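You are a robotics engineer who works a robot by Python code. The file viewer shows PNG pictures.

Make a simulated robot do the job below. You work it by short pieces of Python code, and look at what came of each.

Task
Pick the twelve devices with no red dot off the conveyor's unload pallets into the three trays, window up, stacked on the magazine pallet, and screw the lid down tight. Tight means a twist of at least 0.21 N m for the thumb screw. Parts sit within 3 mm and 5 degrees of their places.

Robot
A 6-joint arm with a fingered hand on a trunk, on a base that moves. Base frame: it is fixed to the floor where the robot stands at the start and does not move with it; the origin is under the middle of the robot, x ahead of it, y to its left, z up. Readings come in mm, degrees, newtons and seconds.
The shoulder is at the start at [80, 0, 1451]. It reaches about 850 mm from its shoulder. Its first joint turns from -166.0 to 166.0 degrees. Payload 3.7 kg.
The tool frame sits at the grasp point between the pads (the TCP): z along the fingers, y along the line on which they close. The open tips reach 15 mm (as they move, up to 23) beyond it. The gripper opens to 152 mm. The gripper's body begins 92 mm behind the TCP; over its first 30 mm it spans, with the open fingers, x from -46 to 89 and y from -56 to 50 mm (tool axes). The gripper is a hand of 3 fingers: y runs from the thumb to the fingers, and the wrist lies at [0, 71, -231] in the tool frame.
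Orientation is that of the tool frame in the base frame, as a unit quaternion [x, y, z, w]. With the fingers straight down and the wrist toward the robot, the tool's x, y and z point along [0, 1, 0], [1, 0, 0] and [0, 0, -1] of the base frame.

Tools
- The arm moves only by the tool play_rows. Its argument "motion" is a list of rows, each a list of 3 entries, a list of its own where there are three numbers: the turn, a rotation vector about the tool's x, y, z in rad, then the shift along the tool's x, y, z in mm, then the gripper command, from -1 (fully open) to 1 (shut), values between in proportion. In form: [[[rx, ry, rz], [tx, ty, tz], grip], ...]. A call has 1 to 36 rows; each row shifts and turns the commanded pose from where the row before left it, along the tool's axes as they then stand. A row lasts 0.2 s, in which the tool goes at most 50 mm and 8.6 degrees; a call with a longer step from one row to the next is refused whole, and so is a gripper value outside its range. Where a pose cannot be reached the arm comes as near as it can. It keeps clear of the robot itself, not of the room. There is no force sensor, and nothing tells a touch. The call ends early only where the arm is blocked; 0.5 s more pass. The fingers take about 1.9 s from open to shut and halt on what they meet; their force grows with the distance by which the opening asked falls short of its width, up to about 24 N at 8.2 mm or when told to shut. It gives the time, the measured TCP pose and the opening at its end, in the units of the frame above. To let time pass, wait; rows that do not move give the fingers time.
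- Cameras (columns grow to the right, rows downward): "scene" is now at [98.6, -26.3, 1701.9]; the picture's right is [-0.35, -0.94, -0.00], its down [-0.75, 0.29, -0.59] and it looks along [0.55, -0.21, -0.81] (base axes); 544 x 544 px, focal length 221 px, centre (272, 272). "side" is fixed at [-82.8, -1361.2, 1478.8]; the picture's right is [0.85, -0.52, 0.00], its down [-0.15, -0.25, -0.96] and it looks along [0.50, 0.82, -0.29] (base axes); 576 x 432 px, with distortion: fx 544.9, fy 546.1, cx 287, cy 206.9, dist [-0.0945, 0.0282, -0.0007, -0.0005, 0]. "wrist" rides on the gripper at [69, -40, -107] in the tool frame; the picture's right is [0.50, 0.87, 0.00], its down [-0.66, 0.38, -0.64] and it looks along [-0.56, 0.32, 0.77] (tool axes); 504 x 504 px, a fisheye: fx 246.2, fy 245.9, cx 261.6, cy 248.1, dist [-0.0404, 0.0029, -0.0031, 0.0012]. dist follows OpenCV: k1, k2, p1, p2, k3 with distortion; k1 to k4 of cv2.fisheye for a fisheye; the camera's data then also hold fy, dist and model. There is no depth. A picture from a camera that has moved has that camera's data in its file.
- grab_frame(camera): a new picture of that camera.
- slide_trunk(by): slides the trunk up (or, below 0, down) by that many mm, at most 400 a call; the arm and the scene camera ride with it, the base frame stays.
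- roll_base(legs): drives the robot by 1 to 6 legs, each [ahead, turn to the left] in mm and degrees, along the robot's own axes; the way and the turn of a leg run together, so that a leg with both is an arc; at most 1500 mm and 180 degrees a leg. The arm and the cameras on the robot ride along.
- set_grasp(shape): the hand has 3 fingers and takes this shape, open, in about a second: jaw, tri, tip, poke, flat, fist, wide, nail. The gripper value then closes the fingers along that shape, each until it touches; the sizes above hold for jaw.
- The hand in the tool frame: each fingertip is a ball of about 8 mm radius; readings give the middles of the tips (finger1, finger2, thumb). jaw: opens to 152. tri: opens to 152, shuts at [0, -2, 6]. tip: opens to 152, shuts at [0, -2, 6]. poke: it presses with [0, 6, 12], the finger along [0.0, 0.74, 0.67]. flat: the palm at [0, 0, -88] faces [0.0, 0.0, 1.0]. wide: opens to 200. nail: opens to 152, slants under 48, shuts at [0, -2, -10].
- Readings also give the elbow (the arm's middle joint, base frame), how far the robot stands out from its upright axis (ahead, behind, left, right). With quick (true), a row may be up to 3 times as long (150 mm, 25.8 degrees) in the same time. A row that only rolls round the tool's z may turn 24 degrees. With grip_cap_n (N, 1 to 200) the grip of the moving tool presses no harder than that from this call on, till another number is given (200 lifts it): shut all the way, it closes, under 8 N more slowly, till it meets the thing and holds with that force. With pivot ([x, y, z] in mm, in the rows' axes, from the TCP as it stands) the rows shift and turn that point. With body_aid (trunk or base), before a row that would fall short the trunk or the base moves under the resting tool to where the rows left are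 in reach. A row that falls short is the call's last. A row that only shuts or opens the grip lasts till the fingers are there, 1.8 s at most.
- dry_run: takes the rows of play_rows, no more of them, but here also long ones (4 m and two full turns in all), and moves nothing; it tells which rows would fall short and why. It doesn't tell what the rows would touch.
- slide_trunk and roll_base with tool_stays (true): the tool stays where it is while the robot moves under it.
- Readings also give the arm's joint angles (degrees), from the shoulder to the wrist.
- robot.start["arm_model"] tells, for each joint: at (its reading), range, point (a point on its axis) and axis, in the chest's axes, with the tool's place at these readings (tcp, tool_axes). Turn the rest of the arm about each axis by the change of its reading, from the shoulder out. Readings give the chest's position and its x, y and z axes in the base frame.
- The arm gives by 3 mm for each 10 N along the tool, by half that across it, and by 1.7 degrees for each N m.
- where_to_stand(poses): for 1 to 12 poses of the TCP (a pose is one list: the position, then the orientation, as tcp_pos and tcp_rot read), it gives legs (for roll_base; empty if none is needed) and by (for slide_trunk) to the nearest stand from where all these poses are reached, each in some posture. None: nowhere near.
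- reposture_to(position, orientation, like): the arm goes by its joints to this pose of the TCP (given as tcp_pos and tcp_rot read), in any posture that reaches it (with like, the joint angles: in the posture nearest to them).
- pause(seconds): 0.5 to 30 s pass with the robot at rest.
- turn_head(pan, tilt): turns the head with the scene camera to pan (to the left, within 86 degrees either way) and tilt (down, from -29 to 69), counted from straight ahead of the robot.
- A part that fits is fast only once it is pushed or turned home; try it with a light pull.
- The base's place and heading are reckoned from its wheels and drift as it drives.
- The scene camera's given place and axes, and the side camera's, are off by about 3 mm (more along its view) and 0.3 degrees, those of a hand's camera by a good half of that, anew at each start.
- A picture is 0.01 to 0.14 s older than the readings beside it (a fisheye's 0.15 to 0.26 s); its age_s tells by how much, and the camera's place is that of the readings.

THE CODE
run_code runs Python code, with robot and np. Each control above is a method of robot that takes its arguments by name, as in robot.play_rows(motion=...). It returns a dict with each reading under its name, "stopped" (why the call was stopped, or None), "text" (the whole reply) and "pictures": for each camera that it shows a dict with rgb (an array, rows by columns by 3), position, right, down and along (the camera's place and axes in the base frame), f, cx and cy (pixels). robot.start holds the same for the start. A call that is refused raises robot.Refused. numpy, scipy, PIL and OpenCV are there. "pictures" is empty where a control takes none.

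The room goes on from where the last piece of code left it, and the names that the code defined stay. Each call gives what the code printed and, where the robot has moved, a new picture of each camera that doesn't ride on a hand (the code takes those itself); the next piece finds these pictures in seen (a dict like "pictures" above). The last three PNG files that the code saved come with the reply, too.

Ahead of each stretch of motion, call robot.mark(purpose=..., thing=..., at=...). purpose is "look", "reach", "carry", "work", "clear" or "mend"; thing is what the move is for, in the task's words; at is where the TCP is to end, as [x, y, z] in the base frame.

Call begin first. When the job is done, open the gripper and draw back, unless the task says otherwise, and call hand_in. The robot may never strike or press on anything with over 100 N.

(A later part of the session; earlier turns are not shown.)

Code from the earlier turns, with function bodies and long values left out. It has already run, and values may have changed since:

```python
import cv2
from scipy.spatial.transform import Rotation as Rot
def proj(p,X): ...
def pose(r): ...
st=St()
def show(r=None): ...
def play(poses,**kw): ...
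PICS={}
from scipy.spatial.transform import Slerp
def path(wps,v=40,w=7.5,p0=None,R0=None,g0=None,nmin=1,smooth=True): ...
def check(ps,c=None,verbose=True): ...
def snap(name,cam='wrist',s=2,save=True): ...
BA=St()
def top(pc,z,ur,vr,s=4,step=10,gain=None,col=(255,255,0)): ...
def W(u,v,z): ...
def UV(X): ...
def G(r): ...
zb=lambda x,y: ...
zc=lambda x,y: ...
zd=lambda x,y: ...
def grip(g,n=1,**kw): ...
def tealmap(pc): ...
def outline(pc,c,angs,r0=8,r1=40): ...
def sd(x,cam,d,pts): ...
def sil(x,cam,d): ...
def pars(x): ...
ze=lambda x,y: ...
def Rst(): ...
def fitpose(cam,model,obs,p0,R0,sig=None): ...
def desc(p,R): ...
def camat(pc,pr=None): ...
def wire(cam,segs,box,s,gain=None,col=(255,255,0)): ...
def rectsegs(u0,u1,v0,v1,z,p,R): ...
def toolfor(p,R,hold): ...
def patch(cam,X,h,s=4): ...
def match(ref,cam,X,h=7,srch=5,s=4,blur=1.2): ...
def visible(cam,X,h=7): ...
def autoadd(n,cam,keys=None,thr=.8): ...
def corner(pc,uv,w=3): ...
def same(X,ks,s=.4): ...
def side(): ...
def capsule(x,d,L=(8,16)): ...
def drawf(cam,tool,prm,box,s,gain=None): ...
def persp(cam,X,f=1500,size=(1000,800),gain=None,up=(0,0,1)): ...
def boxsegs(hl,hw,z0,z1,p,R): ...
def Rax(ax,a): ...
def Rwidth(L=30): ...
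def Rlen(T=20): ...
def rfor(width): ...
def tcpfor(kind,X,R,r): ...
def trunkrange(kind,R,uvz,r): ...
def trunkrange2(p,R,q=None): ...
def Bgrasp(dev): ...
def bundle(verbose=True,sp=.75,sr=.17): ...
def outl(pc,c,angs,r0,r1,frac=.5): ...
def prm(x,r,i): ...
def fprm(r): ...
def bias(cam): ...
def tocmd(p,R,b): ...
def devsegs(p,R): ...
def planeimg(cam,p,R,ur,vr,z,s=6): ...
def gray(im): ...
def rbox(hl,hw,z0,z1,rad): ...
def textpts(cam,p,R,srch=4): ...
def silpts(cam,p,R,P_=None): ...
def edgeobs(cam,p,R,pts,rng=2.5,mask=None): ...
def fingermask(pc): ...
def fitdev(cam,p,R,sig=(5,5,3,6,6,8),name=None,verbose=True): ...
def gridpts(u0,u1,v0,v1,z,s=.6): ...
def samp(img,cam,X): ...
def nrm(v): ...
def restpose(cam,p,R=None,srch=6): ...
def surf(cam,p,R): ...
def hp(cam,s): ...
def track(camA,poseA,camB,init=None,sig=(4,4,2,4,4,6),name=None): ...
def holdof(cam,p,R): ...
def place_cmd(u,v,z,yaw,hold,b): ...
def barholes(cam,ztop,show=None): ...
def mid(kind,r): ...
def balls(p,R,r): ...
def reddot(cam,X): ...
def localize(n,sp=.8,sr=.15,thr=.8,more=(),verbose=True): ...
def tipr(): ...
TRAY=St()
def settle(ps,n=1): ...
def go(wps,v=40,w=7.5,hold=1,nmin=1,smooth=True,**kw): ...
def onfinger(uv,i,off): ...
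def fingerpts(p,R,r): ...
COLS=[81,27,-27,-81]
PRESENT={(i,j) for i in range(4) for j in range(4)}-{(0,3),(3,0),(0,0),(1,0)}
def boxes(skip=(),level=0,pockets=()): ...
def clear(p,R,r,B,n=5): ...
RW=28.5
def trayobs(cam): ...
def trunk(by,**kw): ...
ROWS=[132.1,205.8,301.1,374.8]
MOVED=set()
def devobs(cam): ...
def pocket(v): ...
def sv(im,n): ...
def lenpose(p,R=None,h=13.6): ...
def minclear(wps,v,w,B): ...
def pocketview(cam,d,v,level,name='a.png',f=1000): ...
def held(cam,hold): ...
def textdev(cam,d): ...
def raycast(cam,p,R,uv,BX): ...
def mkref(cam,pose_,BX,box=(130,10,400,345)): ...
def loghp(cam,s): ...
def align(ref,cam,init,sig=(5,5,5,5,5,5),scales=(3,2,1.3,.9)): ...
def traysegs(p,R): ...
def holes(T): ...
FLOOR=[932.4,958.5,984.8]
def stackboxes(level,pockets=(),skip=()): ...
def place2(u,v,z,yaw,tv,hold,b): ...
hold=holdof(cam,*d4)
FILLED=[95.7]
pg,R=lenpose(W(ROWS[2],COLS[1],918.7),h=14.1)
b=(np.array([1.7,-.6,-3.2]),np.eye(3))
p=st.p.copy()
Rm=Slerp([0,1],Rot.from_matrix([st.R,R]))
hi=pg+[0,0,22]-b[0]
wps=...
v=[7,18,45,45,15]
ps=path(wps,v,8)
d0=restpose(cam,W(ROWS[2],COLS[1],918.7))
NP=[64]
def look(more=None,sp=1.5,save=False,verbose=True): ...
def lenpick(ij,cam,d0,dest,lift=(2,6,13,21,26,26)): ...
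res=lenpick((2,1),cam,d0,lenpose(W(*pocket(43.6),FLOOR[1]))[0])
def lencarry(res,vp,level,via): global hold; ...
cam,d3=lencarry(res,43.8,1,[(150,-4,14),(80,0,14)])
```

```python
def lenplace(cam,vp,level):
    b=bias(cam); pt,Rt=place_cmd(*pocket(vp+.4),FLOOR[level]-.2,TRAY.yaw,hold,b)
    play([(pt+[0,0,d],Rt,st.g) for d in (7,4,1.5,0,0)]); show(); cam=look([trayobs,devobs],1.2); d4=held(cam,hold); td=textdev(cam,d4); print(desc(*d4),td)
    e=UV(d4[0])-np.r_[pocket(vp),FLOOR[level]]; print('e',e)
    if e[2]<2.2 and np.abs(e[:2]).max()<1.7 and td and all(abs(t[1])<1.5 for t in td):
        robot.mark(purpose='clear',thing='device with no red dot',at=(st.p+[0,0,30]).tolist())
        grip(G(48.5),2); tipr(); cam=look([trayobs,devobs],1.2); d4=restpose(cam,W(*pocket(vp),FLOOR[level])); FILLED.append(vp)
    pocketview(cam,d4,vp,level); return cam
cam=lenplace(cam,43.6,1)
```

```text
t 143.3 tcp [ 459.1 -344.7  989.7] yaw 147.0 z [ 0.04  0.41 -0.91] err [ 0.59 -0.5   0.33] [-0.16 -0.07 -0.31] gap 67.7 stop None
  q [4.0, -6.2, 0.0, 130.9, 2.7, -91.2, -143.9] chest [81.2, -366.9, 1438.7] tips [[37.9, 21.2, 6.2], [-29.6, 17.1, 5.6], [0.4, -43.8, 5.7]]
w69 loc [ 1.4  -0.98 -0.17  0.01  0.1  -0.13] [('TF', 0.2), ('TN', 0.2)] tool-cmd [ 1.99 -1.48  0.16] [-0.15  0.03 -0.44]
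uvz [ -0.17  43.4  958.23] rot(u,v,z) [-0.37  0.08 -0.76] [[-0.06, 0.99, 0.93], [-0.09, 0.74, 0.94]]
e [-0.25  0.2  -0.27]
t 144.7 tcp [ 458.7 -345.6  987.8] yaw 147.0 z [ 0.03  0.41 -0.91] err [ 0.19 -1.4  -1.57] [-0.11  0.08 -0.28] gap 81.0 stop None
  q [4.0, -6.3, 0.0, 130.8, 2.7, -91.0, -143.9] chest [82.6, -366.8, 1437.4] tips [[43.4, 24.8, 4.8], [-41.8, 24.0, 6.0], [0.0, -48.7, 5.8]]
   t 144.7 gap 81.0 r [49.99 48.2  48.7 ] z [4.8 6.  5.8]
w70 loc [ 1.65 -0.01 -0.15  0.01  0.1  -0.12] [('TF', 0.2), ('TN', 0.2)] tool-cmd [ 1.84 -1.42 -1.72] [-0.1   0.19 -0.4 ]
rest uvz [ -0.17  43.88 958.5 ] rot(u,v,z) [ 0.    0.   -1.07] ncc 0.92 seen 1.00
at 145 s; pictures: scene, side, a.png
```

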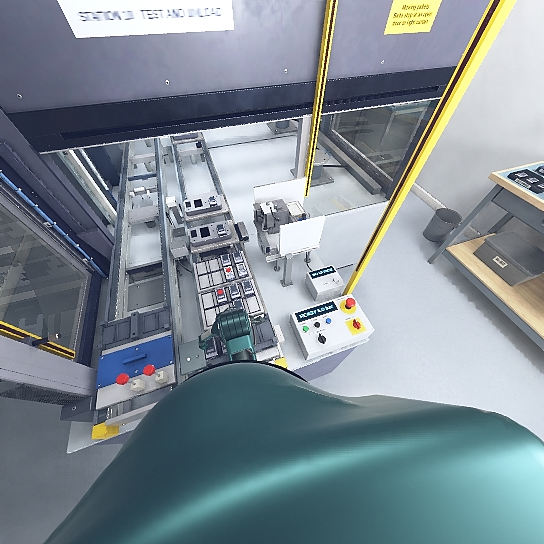

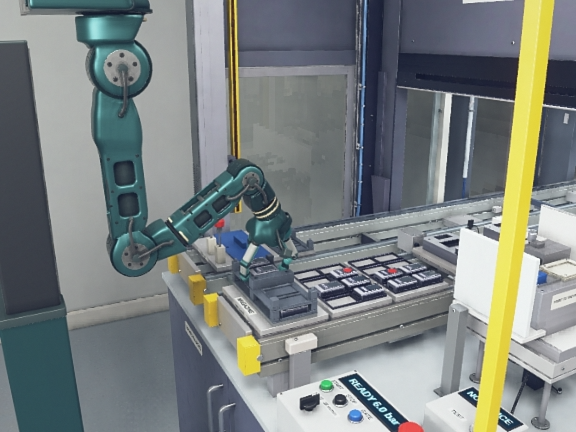

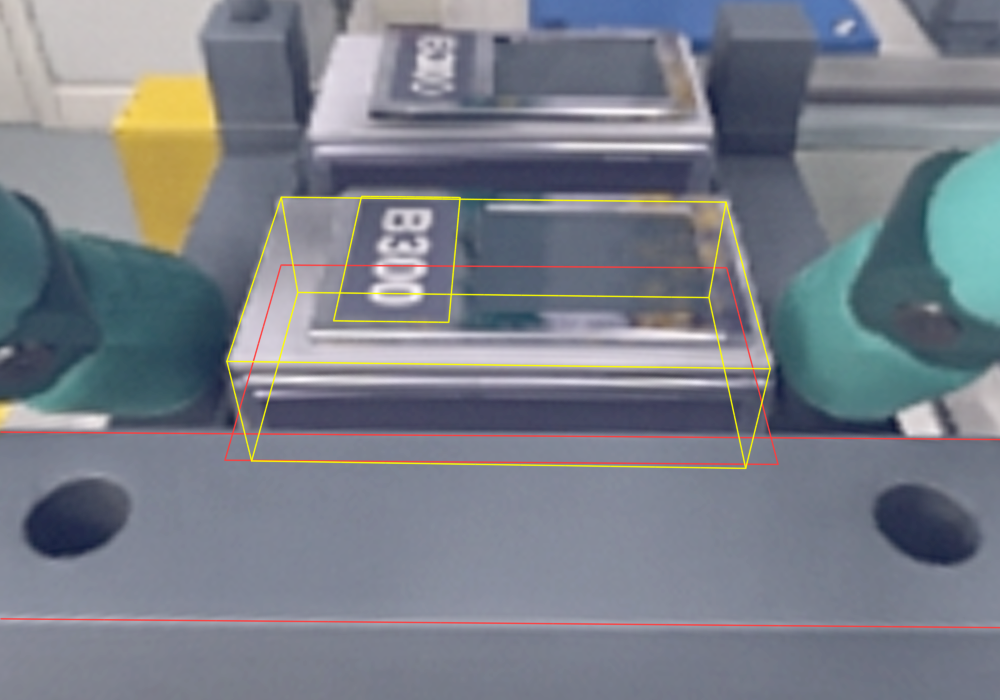

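```python
R=Rwidth(35); b=(np.array([2.9,-.7,-3.5]),np.eye(3)); pg=tcpfor('w',W(ROWS[3],COLS[2]+3.9,932.3),R,RW); print(UV(pg),trunkrange2(pg-b[0],R)); print(clear(pg,R,[32.5]*3,stackboxes(1,FILLED),6))
dz=1437.4-1316; hi=pg-b[0]+[0,0,24+dz]; p=st.p.copy(); Rm=Slerp([0,1],Rot.from_matrix([st.R,R]))
wps=[(p+[0,0,14],None,None),(p+Rst()@[12,0,42],Rm(.05).as_matrix(),None),((p+hi)/2+[0,0,22],Rm(.5).as_matrix(),G(37)),(hi,R,G(32.5))]; v=[10,25,45,45]
ps=path(wps,v,8); print(min(clear(p_,R_,[46-38*g_]*3,stackboxes(1,FILLED),1)[0] for p_,R_,g_ in ps[1:])); e,Q,EL=check(ps); print(Q[-1],EL[-1]-[0,0,dz])
```

```text
[382.66 -23.1  948.19] ((1160, [-2, 67, 0, 53, -36, -106, -61], 1059), (1360, [-2, 61, 0, 22, -36, -76, -39], 1227))
[(-2.6, 'd33', 2, 0.5), (-1.2, 'win33', 2, 0.6), (-0.8, 'd32', 2, 0.0), (2.0, 'win32', 2, 0.0), (11.7, 'win23', 2, 1.5), (12.8, 'd23', 2, 1.4)]
(1.6, 'in43.6', 2, 0.0)
rows 15 maxerr 0.0 qmin [  -2.   -6.    0.   44.  -34. -102. -144.] qmax [  4.  58.   0. 136.   3. -91. -50.] lowest elbow [ 161. -371. 1094.]
[ -1.55  58.01   0.    43.94 -34.44 -91.47 -50.3 ] [ 470.27 -382.32 1164.94]
at 145 s; pictures: none, as the robot has not moved
```

```python
robot.mark(purpose='reach',thing='device with no red dot',at=pg.tolist())
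go(wps,v,8,hold=0); trunk(-dz); tipr()
cam=look(save=True,sp=1.5); d0=restpose(cam,W(ROWS[3],COLS[2],918.7)); dn=restpose(cam,W(ROWS[3],COLS[3],918.7)); print(UV(balls(*cam['tool'],32.5)))
sv(top(cam,936,(270,430),(-115,55),6,gain=(0,200)),'a.png')
```

```text
rows 15 maxerr 0.0 qmin [  -2.   -6.    0.   44.  -34. -102. -144.] qmax [  4.  58.   0. 136.   3. -91. -50.] lowest elbow [ 161. -371. 1094.]
t 148.2 tcp [ 831.  -463.8 1094.7] yaw 59.5 z [ 0.57 -0.05 -0.82] err [ 0.17 -1.86 -2.39] [ 0.02 -0.05 -0.02] gap 47.7 stop None
  q [-1.5, 57.7, 0.0, 44.0, -34.4, -91.2, -50.2] chest [82.5, -366.7, 1437.4] tips [[27.9, 15.7, 5.6], [-28.4, 16.6, 6.0], [-0.6, -33.6, 5.5]]
trunk -121.0 [-675.0, 165.0]
t 150.4 tcp [ 831.4 -462.7  973.6] yaw 59.7 z [ 0.57 -0.05 -0.82] err [ 0.57 -0.76 -2.09] [ 0.09 -0.09  0.12] gap 47.7 stop None
  q [-1.4, 57.9, 0.0, 43.9, -34.4, -91.2, -50.4] chest [82.7, -367.9, 1316.2] tips [[27.9, 15.7, 5.6], [-28.4, 16.6, 6.0], [-0.6, -33.6, 5.5]]
   t 150.4 gap 47.7 r [32.01 32.9  33.61] z [5.6 6.  5.5]
w71 loc [ 1.17  0.56 -1.67  0.03 -0.01  0.67] [('R2', 0.8), ('22', 0.3), ('22', 0.1), ('32', 0.6), ('32', 0.7), ('33', 0.1), ('33', 0.1)] tool-cmd [ 1.74 -0.21 -3.76] [ 0.13 -0.11  0.79]
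rest uvz [374.74 -27.29 918.7 ] rot(u,v,z) [0.   0.   0.36] ncc 0.94 seen 1.00
rest uvz [374.97 -80.93 918.7 ] rot(u,v,z) [0.   0.   0.57] ncc 0.91 seen 1.00
[[371.64   7.59 954.85]
 [415.14 -22.28 985.05]
 [372.48 -53.2  954.71]]
at 150 s; pictures: scene, side, w71.png, a.png
```

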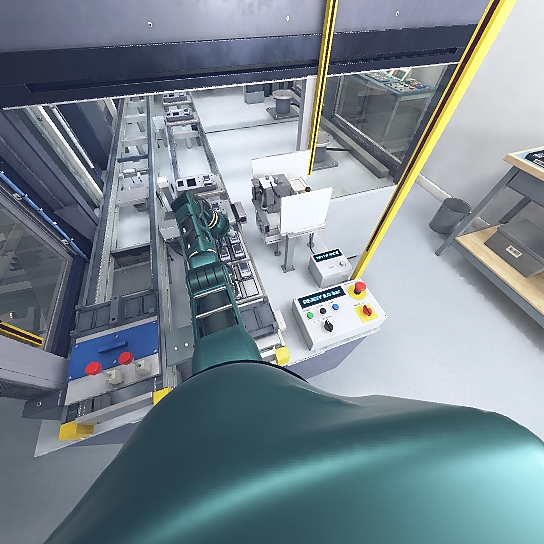

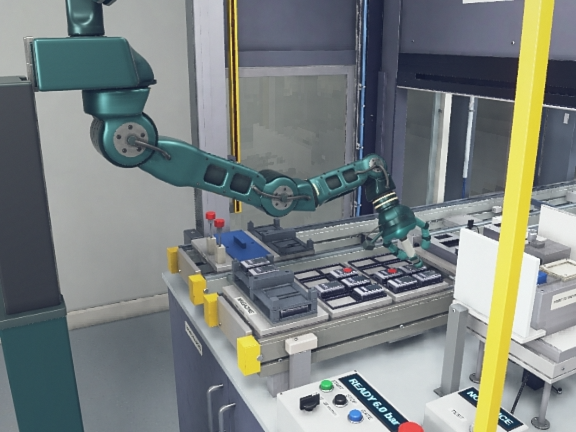

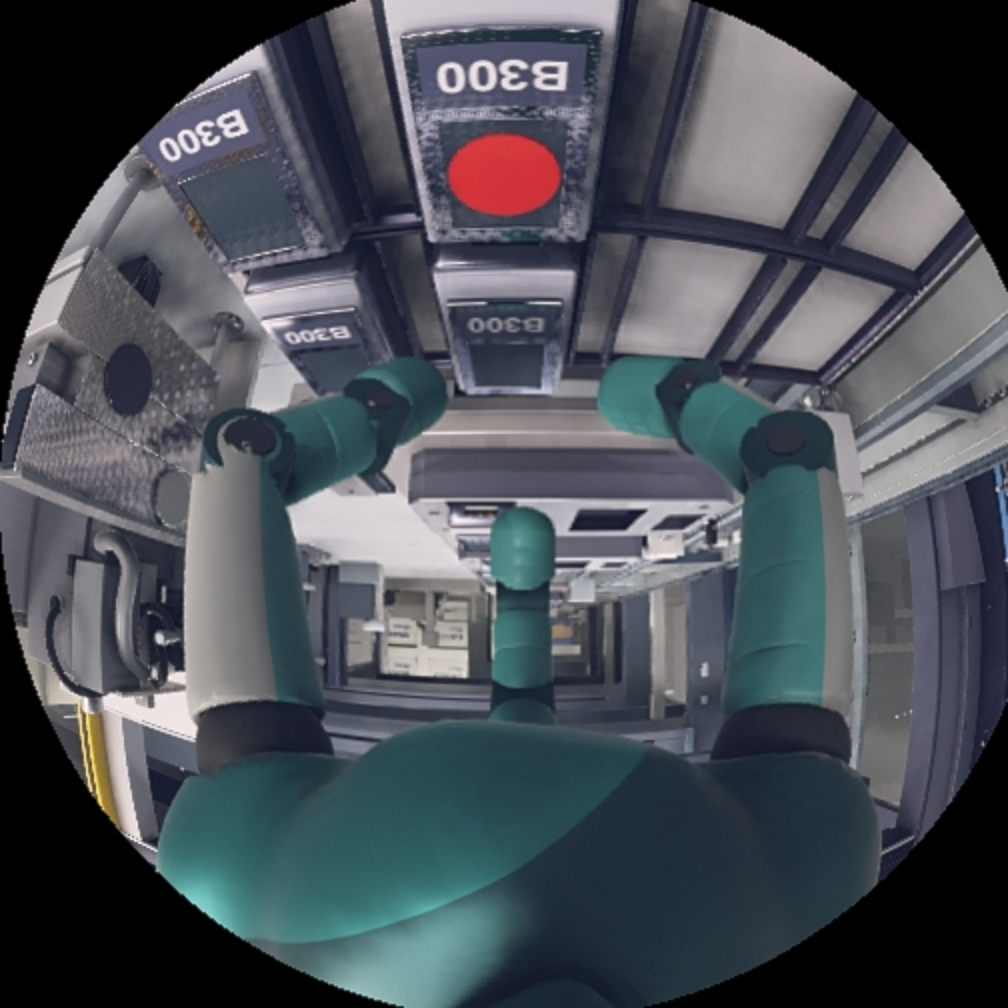

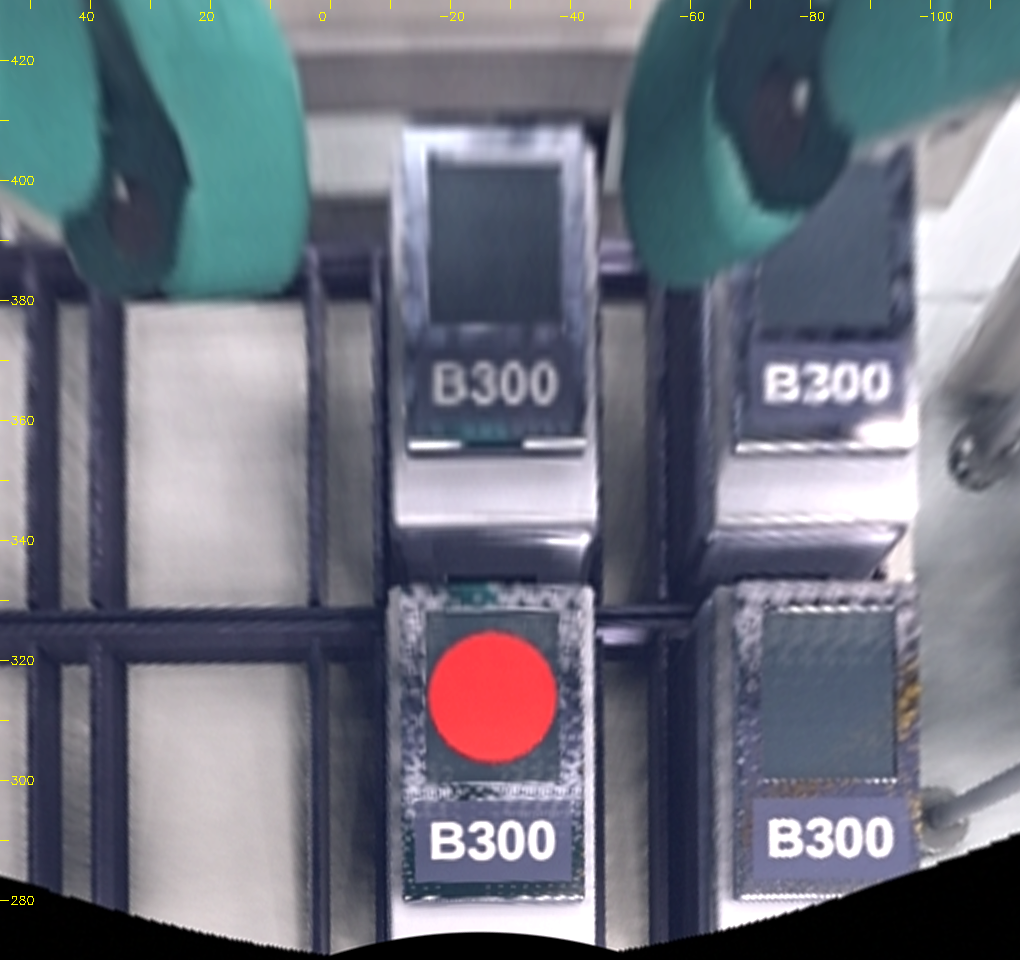

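```python
def widpick(ij,cam,d0,off,dest):
    b=(bias(cam)[0],Rot.from_rotvec(Rot.from_matrix(bias(cam)[1]).as_rotvec()*.5).as_matrix()); R=Rwidth(35); pg=tcpfor('w',d0[0]+Rst()@[0,off,13.4],R,RW); pt,Rt=tocmd(pg,R,b)
    ps=[(pt+[0,0,d],Rt,st.g) for d in (14,9,5,2.5,1,0,0)]; check(ps); play(ps); show(); tipr()
    cam=look(sp=1.5); d0=restpose(cam,d0[0]); Bc=UV(balls(*cam['tool'],RW)); e=UV(d0[0])+[0,off-1,13.6]-(Bc[0]+Bc[2])/2; print('balls',Bc[[0,2]],'e',e)
    if np.abs(e).max()>2.8: return None
    p=st.p+Rst()@e; play([(p,st.R,G(21))]*3,grip_cap_n=6); tipr(); MOVED.add(ij); c1=look(); d1=track(cam,d0,c1,init=d0,sig=(1.5,2,1,2,2,2))
    T=np.linalg.norm(np.array(st.r['fingertips'])[:,:2],axis=1)
    if not(53<T[0]+T[2]<60): return None
    PRESENT.discard(ij); robot.mark(purpose='carry',thing='device with no red dot',at=dest.tolist())
    p=st.p.copy(); ps=[(p+[0,0,d],st.R,st.g) for d in (2,6,13,21,26,26)]; check(ps); play(ps); tipr(); c2=look()
    d2=track(c1,d1,c2,sig=(1.5,2,1.5,3,3,3),name='a.png'); print(textdev(c2,d2),'hold',holdof(c2,*d2)[0]); return c2,d2
res=widpick((3,2),cam,d0,3.9,W(5,-93,988))
```

```text
rows 7 maxerr 0.0 qmin [ -2.  58.   0.  38. -35. -90. -48.] qmax [ -2.  58.   0.  41. -35. -87. -47.] lowest elbow [ 471. -383. 1167.]
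t 152.3 tcp [ 831.9 -465.2  949.8] yaw 59.2 z [ 0.57 -0.05 -0.82] err [ 0.   -2.49 -1.94] [ 0.19 -0.12  0.03] gap 48.1 stop None
  q [-1.4, 58.5, 0.0, 37.5, -34.4, -86.6, -46.7] chest [82.5, -367.9, 1316.2] tips [[27.1, 16.2, 5.5], [-28.4, 16.6, 6.0], [-0.6, -33.6, 5.5]]
   t 152.3 gap 48.1 r [31.57 32.9  33.61] z [5.5 6.  5.5]
w72 loc [ 1.78  0.88 -2.16 -0.02 -0.    0.06] [('R2', 0.1), ('22', 0.2), ('22', 0.2), ('23', 0.2), ('23', 0.1)] tool-cmd [ 1.78 -1.61 -4.1 ] [ 0.17 -0.12  0.09]
rest uvz [373.75 -27.09 918.7 ] rot(u,v,z) [ 0.   0.  -1.9] ncc 0.66 seen 1.00
balls [[375.06   2.22 931.8 ]
 [374.78 -51.65 931.7 ]] e [-1.17  0.52  0.55]
   t 153.3 gap 39.5 r [28.2 19.8 28.1] z [4.7 3.  6.5]
w73 loc [ 2.46  0.61 -2.85  0.01  0.03 -0.01] [('R2', 0.3), ('22', 0.2), ('22', 0.2)] tool-cmd [ 1.18 -2.9  -5.45] [-0.04 -0.03  0.06]
held uvz [373.49 -26.83 919.5 ] rot(u,v,z) [-1.4  -0.2  -1.69] moved in hand [-0.3   0.58  0.8  -1.41 -0.18  0.21] ncc 0.83
rows 6 maxerr 0.0 qmin [ -2.  58.   0.  39. -35. -92. -50.] qmax [ -2.  59.   0.  43. -35. -88. -47.] lowest elbow [ 470. -382. 1166.]
   t 155.0 gap 32.2 r [22.9  23.39 22.1 ] z [4.8 5.1 5.3]
w74 loc [ 0.96  1.75 -2.04 -0.03 -0.07  0.64] [('R2', 0.7), ('22', 0.2), ('22', 0.2), ('33', 0.4), ('33', 0.3)] tool-cmd [ 0.68  0.15 -3.73] [-0.06  0.01  0.75]
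held uvz [342.5 -26.8 963.6] rot(u,v,z) [ -5.74   9.45 -14.03] moved in hand [-27.91  -2.16  16.14  -4.23   9.49 -13.15] ncc 0.18
[] hold [ 30.36 -22.07 -12.7 ]
at 155 s; pictures: scene, side, a.png
```

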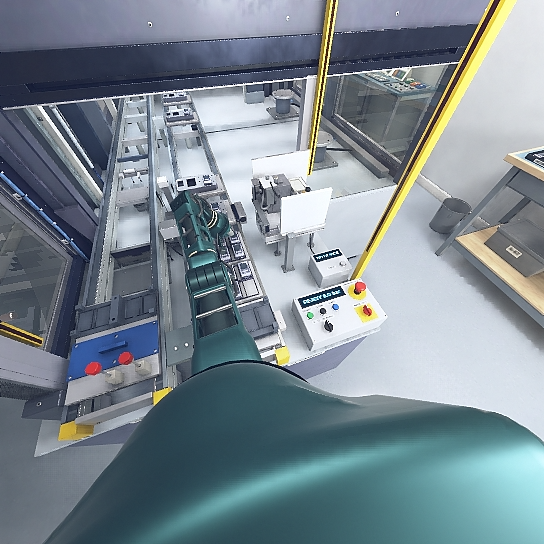

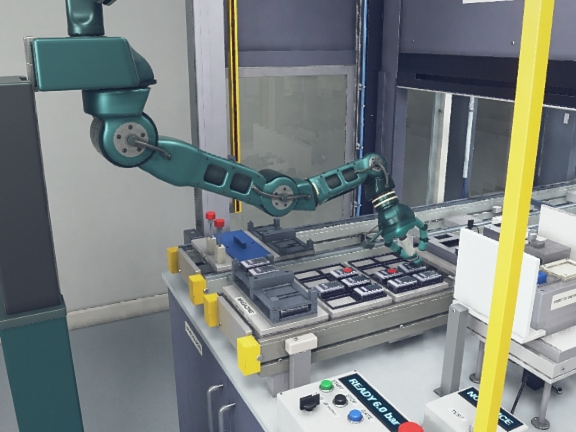

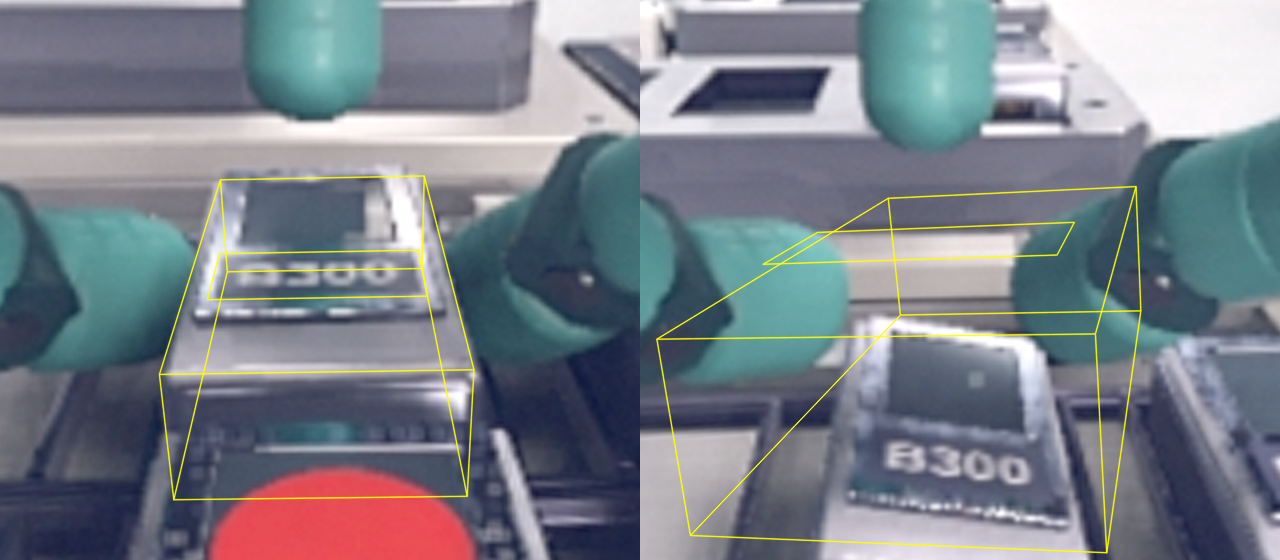

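```python
cam=BA.cam['w74']; snap('w74b')
V=persp(cam,W(372,-27,930),1300,(1100,800),(10,210)); sv(wire(V,devsegs(W(374.8,-27,918.7),Rst()),(0,0,1100,800),1),'a.png')
sv(np.hstack([persp(BA.cam[n],W(374,y,930),1300,(700,600),(10,210))['rgb'] for n,y in (('w35',27),('w73',-27))]),'b.png')
for n in ('w34','w35','w36','w72','w73'):
    c=BA.cam[n]; print(n,UV(c['tool'][0]),UV(balls(*c['tool'],RW))[[0,2]].ravel(),PICS[n]['r']['fingertips'],PICS[n]['r']['finger_gap'])
```

```text
w34 [381.9   30.53 947.92] [373.95  57.37 931.92 373.97   3.51 932.22] [[26.4, 15.6, 5.9], [-28.0, 15.6, 6.6], [0.2, -33.2, 6.1]] 49.8
w35 [382.1   29.38 945.84] [374.12  56.21 929.84 374.15   2.34 930.17] [[23.8, 12.4, 4.9], [-18.5, 10.1, 3.3], [0.3, -29.7, 6.7]] 42.3
w36 [382.17  29.71 973.08] [374.23  56.56 957.11 374.19   2.7  957.39] [[23.8, 12.4, 4.9], [-18.5, 10.1, 3.3], [0.3, -29.7, 6.7]] 41.6
w72 [382.76 -24.78 947.64] [375.06   2.22 931.8  374.78 -51.65 931.7 ] [[27.1, 16.2, 5.5], [-28.4, 16.6, 6.0], [-0.6, -33.6, 5.5]] 48.1
w73 [381.11 -25.6  946.85] [373.4    1.35 930.91 373.09 -52.52 931.01] [[24.3, 14.3, 4.7], [-16.6, 10.8, 3.0], [-0.1, -28.1, 6.5]] 39.5
at 155 s; pictures: w74b.png, a.png, b.png
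```

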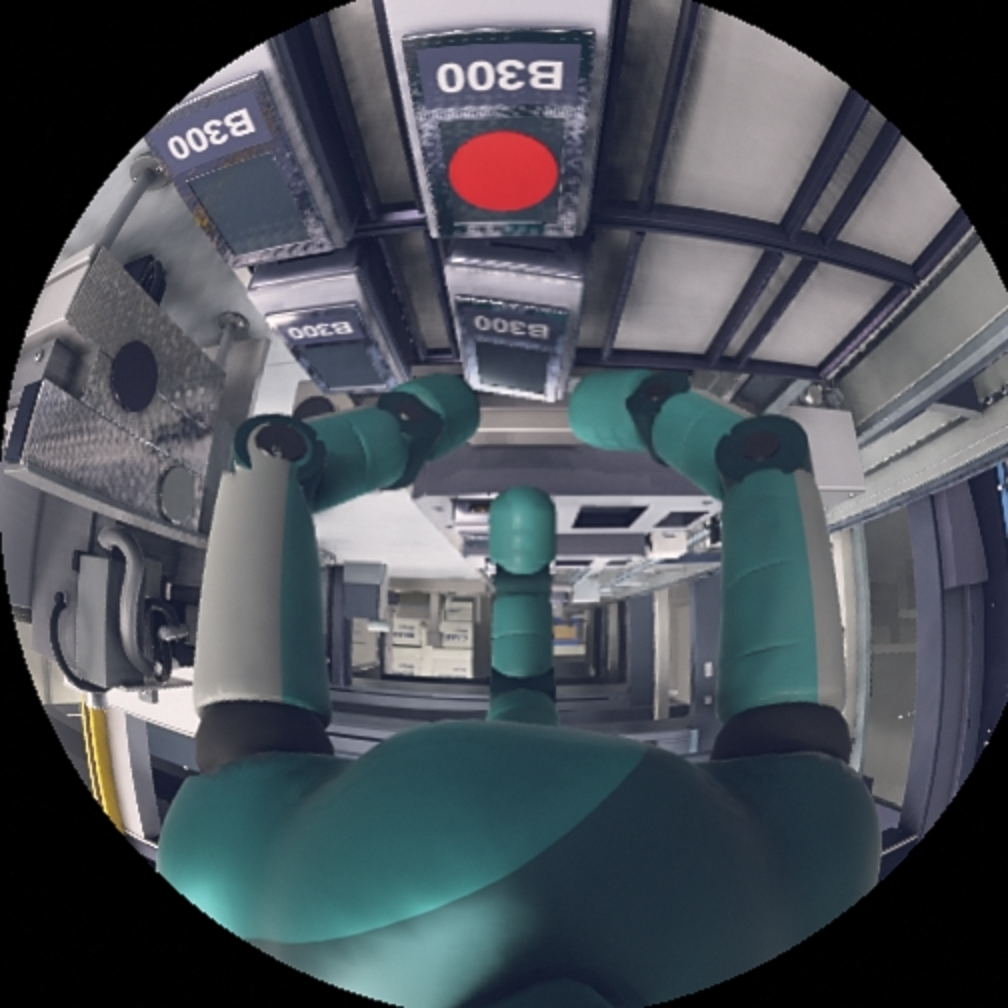

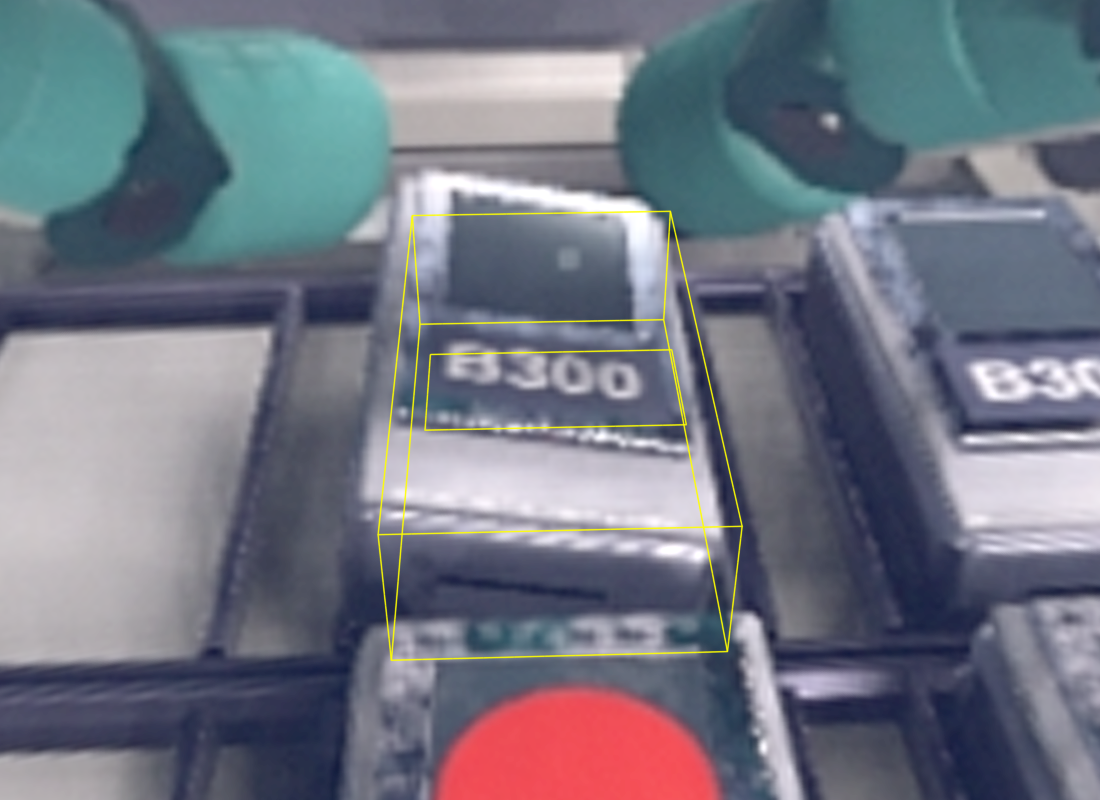

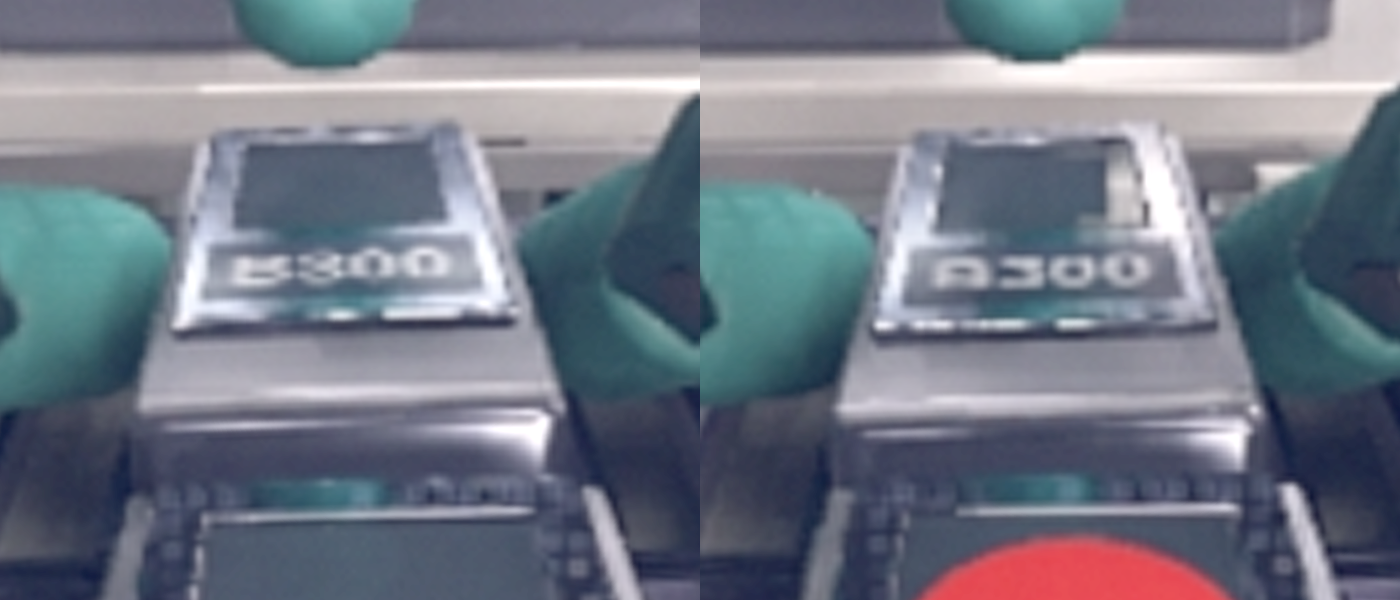

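```python
def circ(V,C,Rr,col):
    uv=proj(V,C)[0]; rr=V['f']*Rr/np.linalg.norm(C-V['position']); cv2.circle(V['rgb'],tuple(int(x) for x in uv),int(rr),col,1,cv2.LINE_AA); cv2.circle(V['rgb'],tuple(int(x) for x in uv),3,col,-1)
ims=[]
for n,y in (('w35',27),('w73',-27),('w43',81)):
    c=BA.cam[n]; X0=W(374 if n!='w43' else 301,y,930); V=persp(c,X0,1150,(1000,450),(10,210)); V['rgb']=V['rgb'].copy(); T=np.array(PICS[n]['r']['fingertips']); p,R=c['tool']
    for i in (0,2):
        circ(V,balls(p,R,np.linalg.norm(T[i,:2]))[i],10.3,(255,255,0)); circ(V,p+R@T[i],8,(255,60,60)); print(n,i,UV(p+R@T[i]))
    P0=W(374.7 if n!='w43' else 301.5,y,918.7)
    ims.append(wire(V,devsegs(P0,Rst())+[(P0+Rst()@[0,-17,17],P0+Rst()@[0,17,17]),(P0+Rst()@[-31,0,17],P0+Rst()@[31,0,17])],(0,0,1000,450),1,col=(0,255,255)))
sv(np.vstack(ims),'a.png')
```

```text
w35 0 [373.01  51.94 933.48]
w35 2 [373.49   3.72 931.89]
w73 0 [372.56  -1.04 934.98]
w73 2 [373.26 -49.97 933.56]
w43 0 [264.22  80.98 937.02]
w43 2 [340.31  80.43 935.31]
at 155 s; pictures: a.png
```

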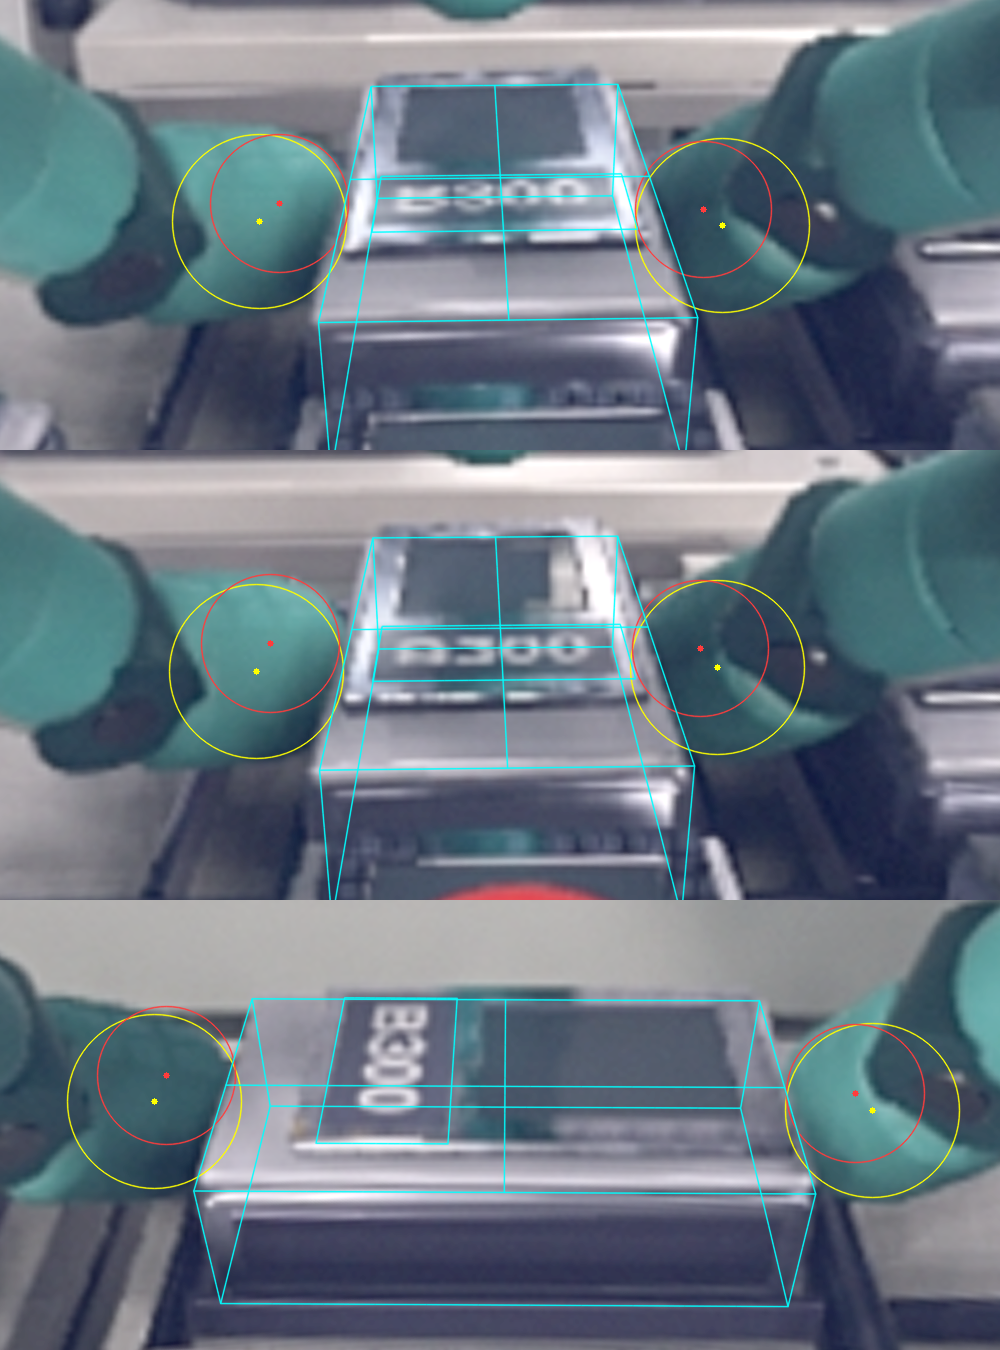

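```python
PRESENT.add((3,2)); cam=BA.cam['w74']; d71=(W(374.74,-27.29,918.7),Rst())
dT=track(BA.cam['w71'],d71,cam,init=(W(374.8,-23.3,920.8),Rax([1,0,0],7)@Rst()),sig=(3,3,1,3,1,4),name='a.png')
for s in(1,-1):
    for a in(1,-1): print(s,a,UV(dT[0]+dT[1]@[31*a,17.1*s,0]),UV(dT[0]+dT[1]@[31*a,17.1*s,17.3]))
print(bias(cam)[0],bias(BA.cam['w71'])[0],bias(BA.cam['w72'])[0],bias(BA.cam['w73'])[0],bias(BA.cam['w34'])[0],bias(BA.cam['w35'])[0])
for n in ('w34','w35','w72','w73'): print(n,UV(PICS[n]['cmd'][0]),UV(pose(PICS[n]['r'])[0]),UV(BA.cam[n]['tool'][0]))
```

```text
held uvz [375.32 -22.59 920.84] rot(u,v,z) [10.01 -0.37 -0.33] moved in hand [ 0.43  0.04 -0.06  3.01 -0.35 -0.35] ncc 0.80
1 1 [406.41  -5.94 924.  ] [406.29  -8.95 941.04]
1 -1 [344.41  -5.55 923.63] [344.29  -8.56 940.67]
-1 1 [406.23 -39.62 918.05] [406.11 -42.63 935.09]
-1 -1 [344.23 -39.23 917.69] [344.11 -42.24 934.72]
[ 0.68  0.15 -3.73] [ 1.74 -0.21 -3.76] [ 1.78 -1.61 -4.1 ] [ 1.18 -2.9  -5.45] [ 2.62 -0.85 -2.97] [ 2.21 -0.96 -5.35]
w34 [379.21  31.14 950.89] [380.63  29.36 950.8 ] [381.9   30.53 947.92]
w35 [379.81  30.14 951.19] [380.89  28.69 949.  ] [382.1   29.38 945.84]
w72 [380.84 -23.34 951.74] [381.07 -25.82 949.8 ] [382.76 -24.78 947.64]
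w73 [379.67 -22.82 952.29] [378.71 -26.43 949.7 ] [381.11 -25.6  946.85]
at 155 s; pictures: a.png
```

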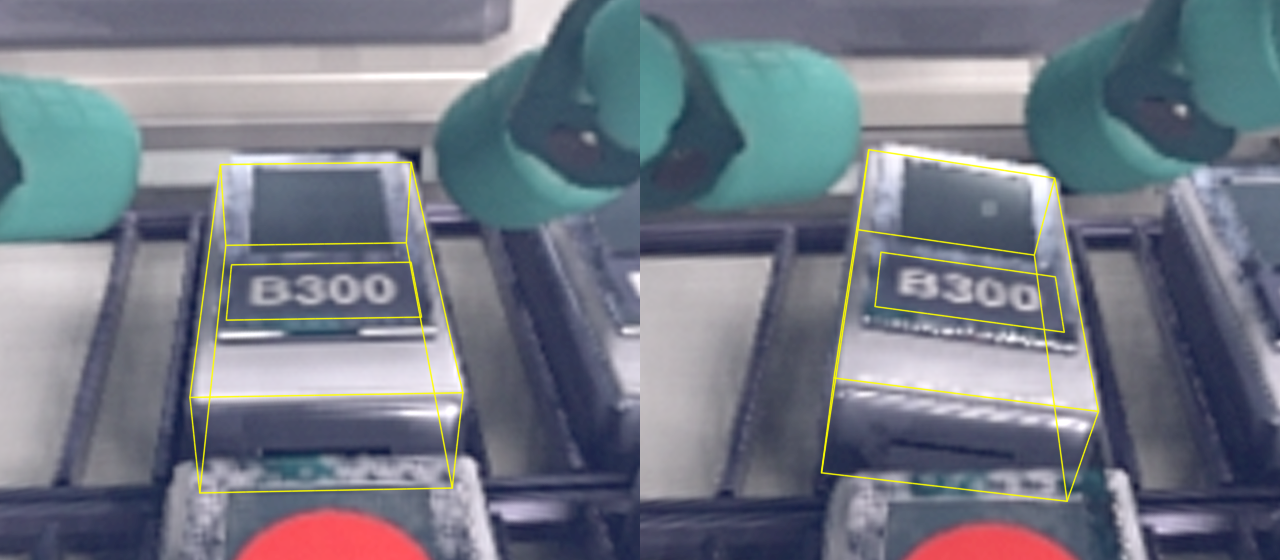

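```python
Rt=st.R; bb=np.array([1.6,-1.4,-5.3])
def cmdw(u,v,z): return W(u-bb[0],v-bb[1],z-bb[2])
pa=cmdw(383.0,-23.1,947.9)
robot.mark(purpose='mend',thing='device with no red dot',at=pa.tolist())
p=st.p.copy(); play([(p+(pa-p)*[.5,.5,.08],Rt,G(28)),(pa+[0,0,21],Rt,G(33)),(pa+[0,0,19],Rt,G(33)),(pa+[0,0,17],Rt,G(33))]+[(pa+[0,0,d],Rt,G(33)) for d in (12,7,3,1,0,0)]); show(); tipr()
MOVED.add((3,2)); cam=look(); print(UV(cam['tool'][0]),UV(balls(*cam['tool'],33))[[0,2]])
dT2=track(BA.cam['w74'],dT,cam,init=dT,sig=(1,2,1,3,1,2),name='a.png')
```

```text
t 157.4 tcp [ 831.9 -464.2  950.2] yaw 59.1 z [ 0.57 -0.06 -0.82] err [-0.7  -3.07 -3.  ] [-0.01 -0.05 -0.03] gap 49.1 stop None
  q [-1.6, 58.6, 0.0, 37.5, -34.6, -86.9, -46.7] chest [82.0, -366.9, 1314.8] tips [[27.6, 15.9, 5.9], [-29.6, 16.9, 7.2], [-0.4, -33.8, 5.6]]
   t 157.4 gap 49.1 r [31.85 34.08 33.8 ] z [5.9 7.2 5.6]
w75 loc [ 2.11  1.32 -0.93 -0.04  0.01  0.09] [('R2', 0.1), ('22', 0.2), ('22', 0.2), ('23', 0.1), ('23', 0.1)] tool-cmd [ 1.41 -1.75 -3.93] [-0.06 -0.04  0.05]
[382.96 -23.32 949.27] [[373.52   7.53 931.92]
 [373.15 -54.13 932.05]]
held uvz [375.47 -22.76 920.96] rot(u,v,z) [10.19 -0.32 -0.49] moved in hand [ 0.16 -0.21  0.11  0.18  0.06 -0.15] ncc 0.54
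at 157 s; pictures: scene, side, a.png
```

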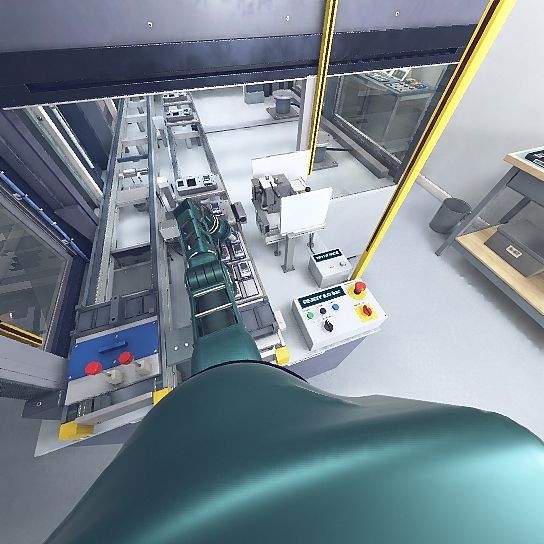

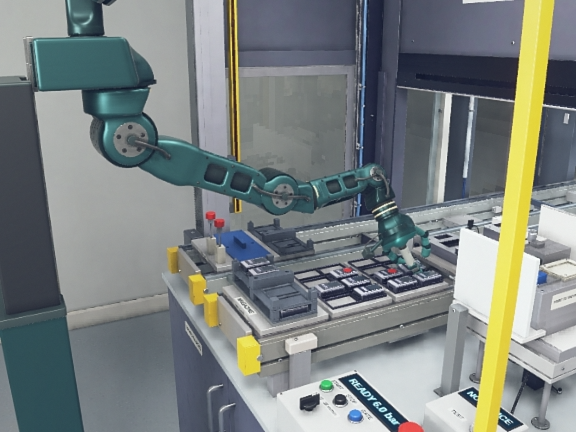

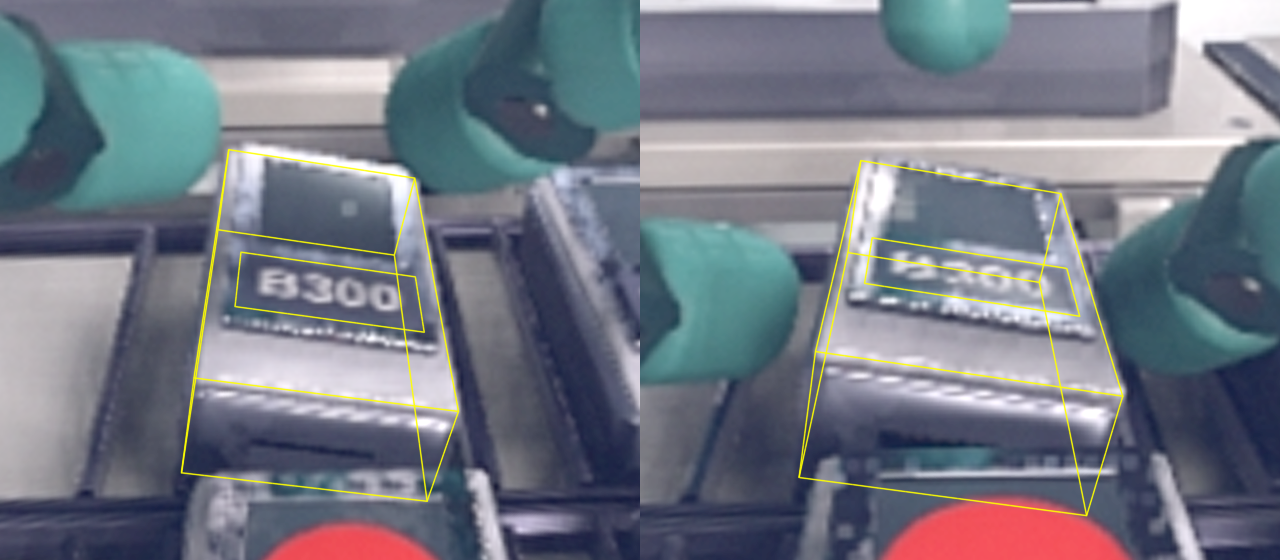

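```python
p=st.p.copy(); play([(p+Rst()@[0,-4.2*s,-.4*s],st.R,G(33-3.5*s)) for s in (.5,1,1,1)],grip_cap_n=4); show(); tipr()
cam=look(); print(UV(cam['tool'][0]),UV(balls(*cam['tool'],29.5))[[0,2]])
V=persp(cam,W(374,-27,930),1150,(1000,600),(10,210)); sv(wire(V,devsegs(W(375.2,-27,918.7),Rst()),(0,0,1000,600),1),'a.png')
```

```text
t 158.7 tcp [ 832.6 -467.9  949.3] yaw 59.1 z [ 0.57 -0.06 -0.82] err [ 0.38 -2.59 -3.5 ] [-0.01 -0.05 -0.03] gap 41.5 stop None
  q [-1.2, 58.5, 0.0, 37.2, -34.6, -86.4, -46.9] chest [82.3, -367.0, 1314.8] tips [[25.3, 15.3, 6.0], [-21.7, 13.1, 5.5], [0.3, -29.0, 6.1]]
   t 158.7 gap 41.5 r [29.57 25.35 29.  ] z [6.  5.5 6.1]
w76 loc [ 1.12  0.99 -2.29 -0.05  0.01  0.11] [('R2', 0.1), ('22', 0.2), ('22', 0.3), ('23', 0.2), ('23', 0.1)] tool-cmd [ 1.5  -1.6  -5.79] [-0.06 -0.04  0.07]
[383.04 -27.36 947.01] [[374.94   0.45 930.75]
 [374.63 -55.15 930.87]]
at 159 s; pictures: scene, side, a.png
```

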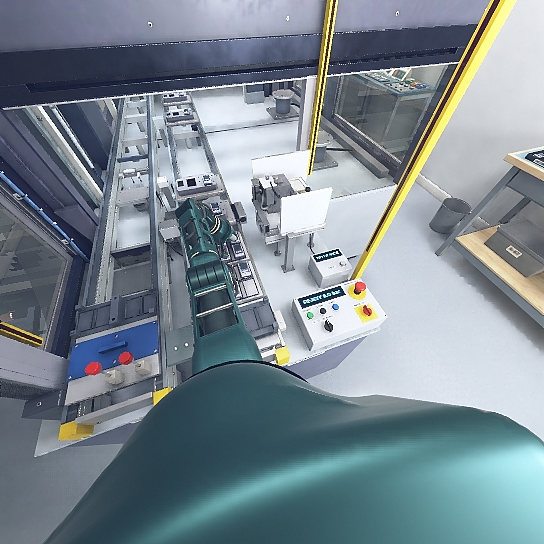

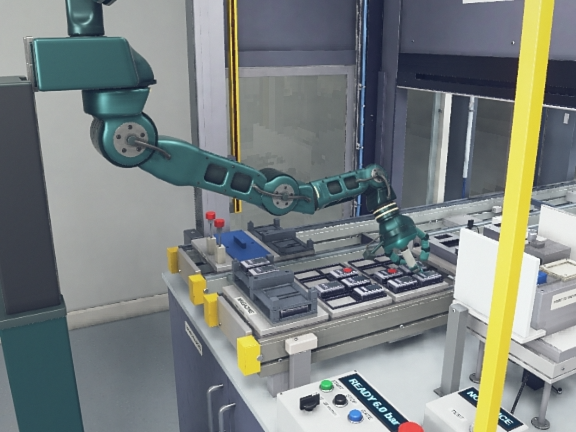

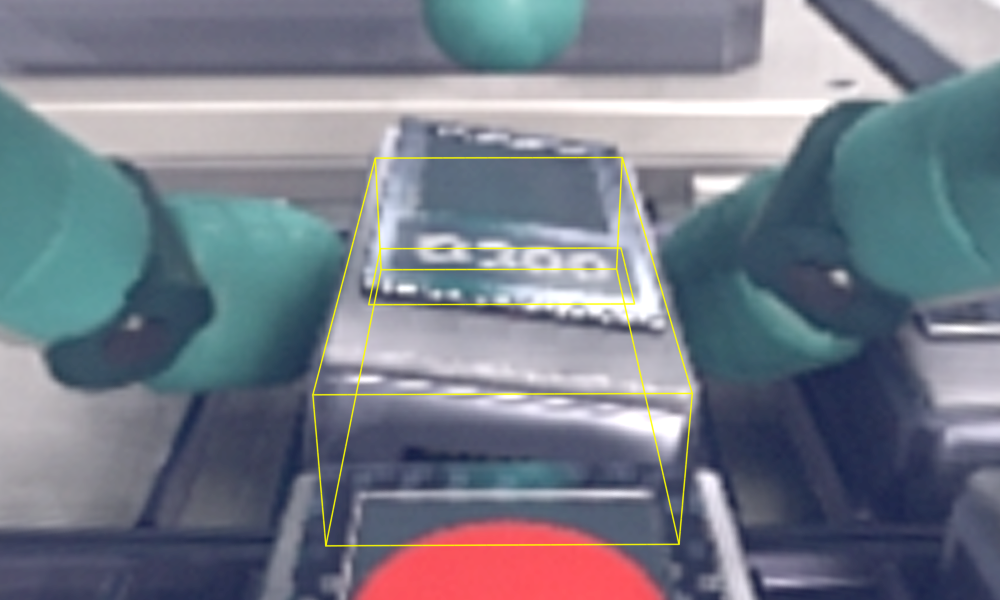

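```python
p=st.p.copy(); play([(p+Rst()@[0,-1.3,0],st.R,st.g)]*2+[(p+Rst()@[0,1.0,.3],st.R,G(32.5)),(p+Rst()@[0,2.2,.3],st.R,G(32.5)),(p+Rst()@[0,2.2,.3],st.R,G(32.5))]); show(); tipr()
cam=look(); print(UV(cam['tool'][0]),UV(balls(*cam['tool'],RW))[[0,2]]); d0=restpose(cam,W(375.2,-27,918.7))
V=persp(cam,W(374,-27,930),1150,(1000,600),(10,210)); sv(wire(V,devsegs(W(375.2,-27,918.7),Rst()),(0,0,1000,600),1),'a.png')
```

```text
t 160.2 tcp [ 832.1 -464.6  950.5] yaw 59.3 z [ 0.57 -0.06 -0.82] err [-0.32 -1.48 -2.6 ] [-0.05 -0.02  0.1 ] gap 47.5 stop None
  q [-1.4, 58.5, 0.0, 37.4, -34.6, -86.7, -46.8] chest [82.2, -367.1, 1314.8] tips [[26.1, 15.2, 5.7], [-25.8, 15.1, 6.2], [0.3, -32.0, 5.4]]
   t 160.2 gap 47.5 r [30.2  29.89 32.  ] z [5.7 6.2 5.4]
w77 loc [ 1.47  0.04 -2.8   0.   -0.    0.01] [('R2', 0.2), ('22', 0.3), ('22', 0.2), ('23', 0.2), ('23', 0.1)] tool-cmd [ 1.15 -1.44 -5.4 ] [-0.05 -0.02  0.12]
[382.67 -25.03 947.7 ] [[374.94   1.9  931.76]
 [374.68 -51.96 931.87]]
rest uvz [373.7  -26.76 918.7 ] rot(u,v,z) [ 0.    0.   -1.68] ncc 0.57 seen 1.00
at 160 s; pictures: scene, side, a.png
```

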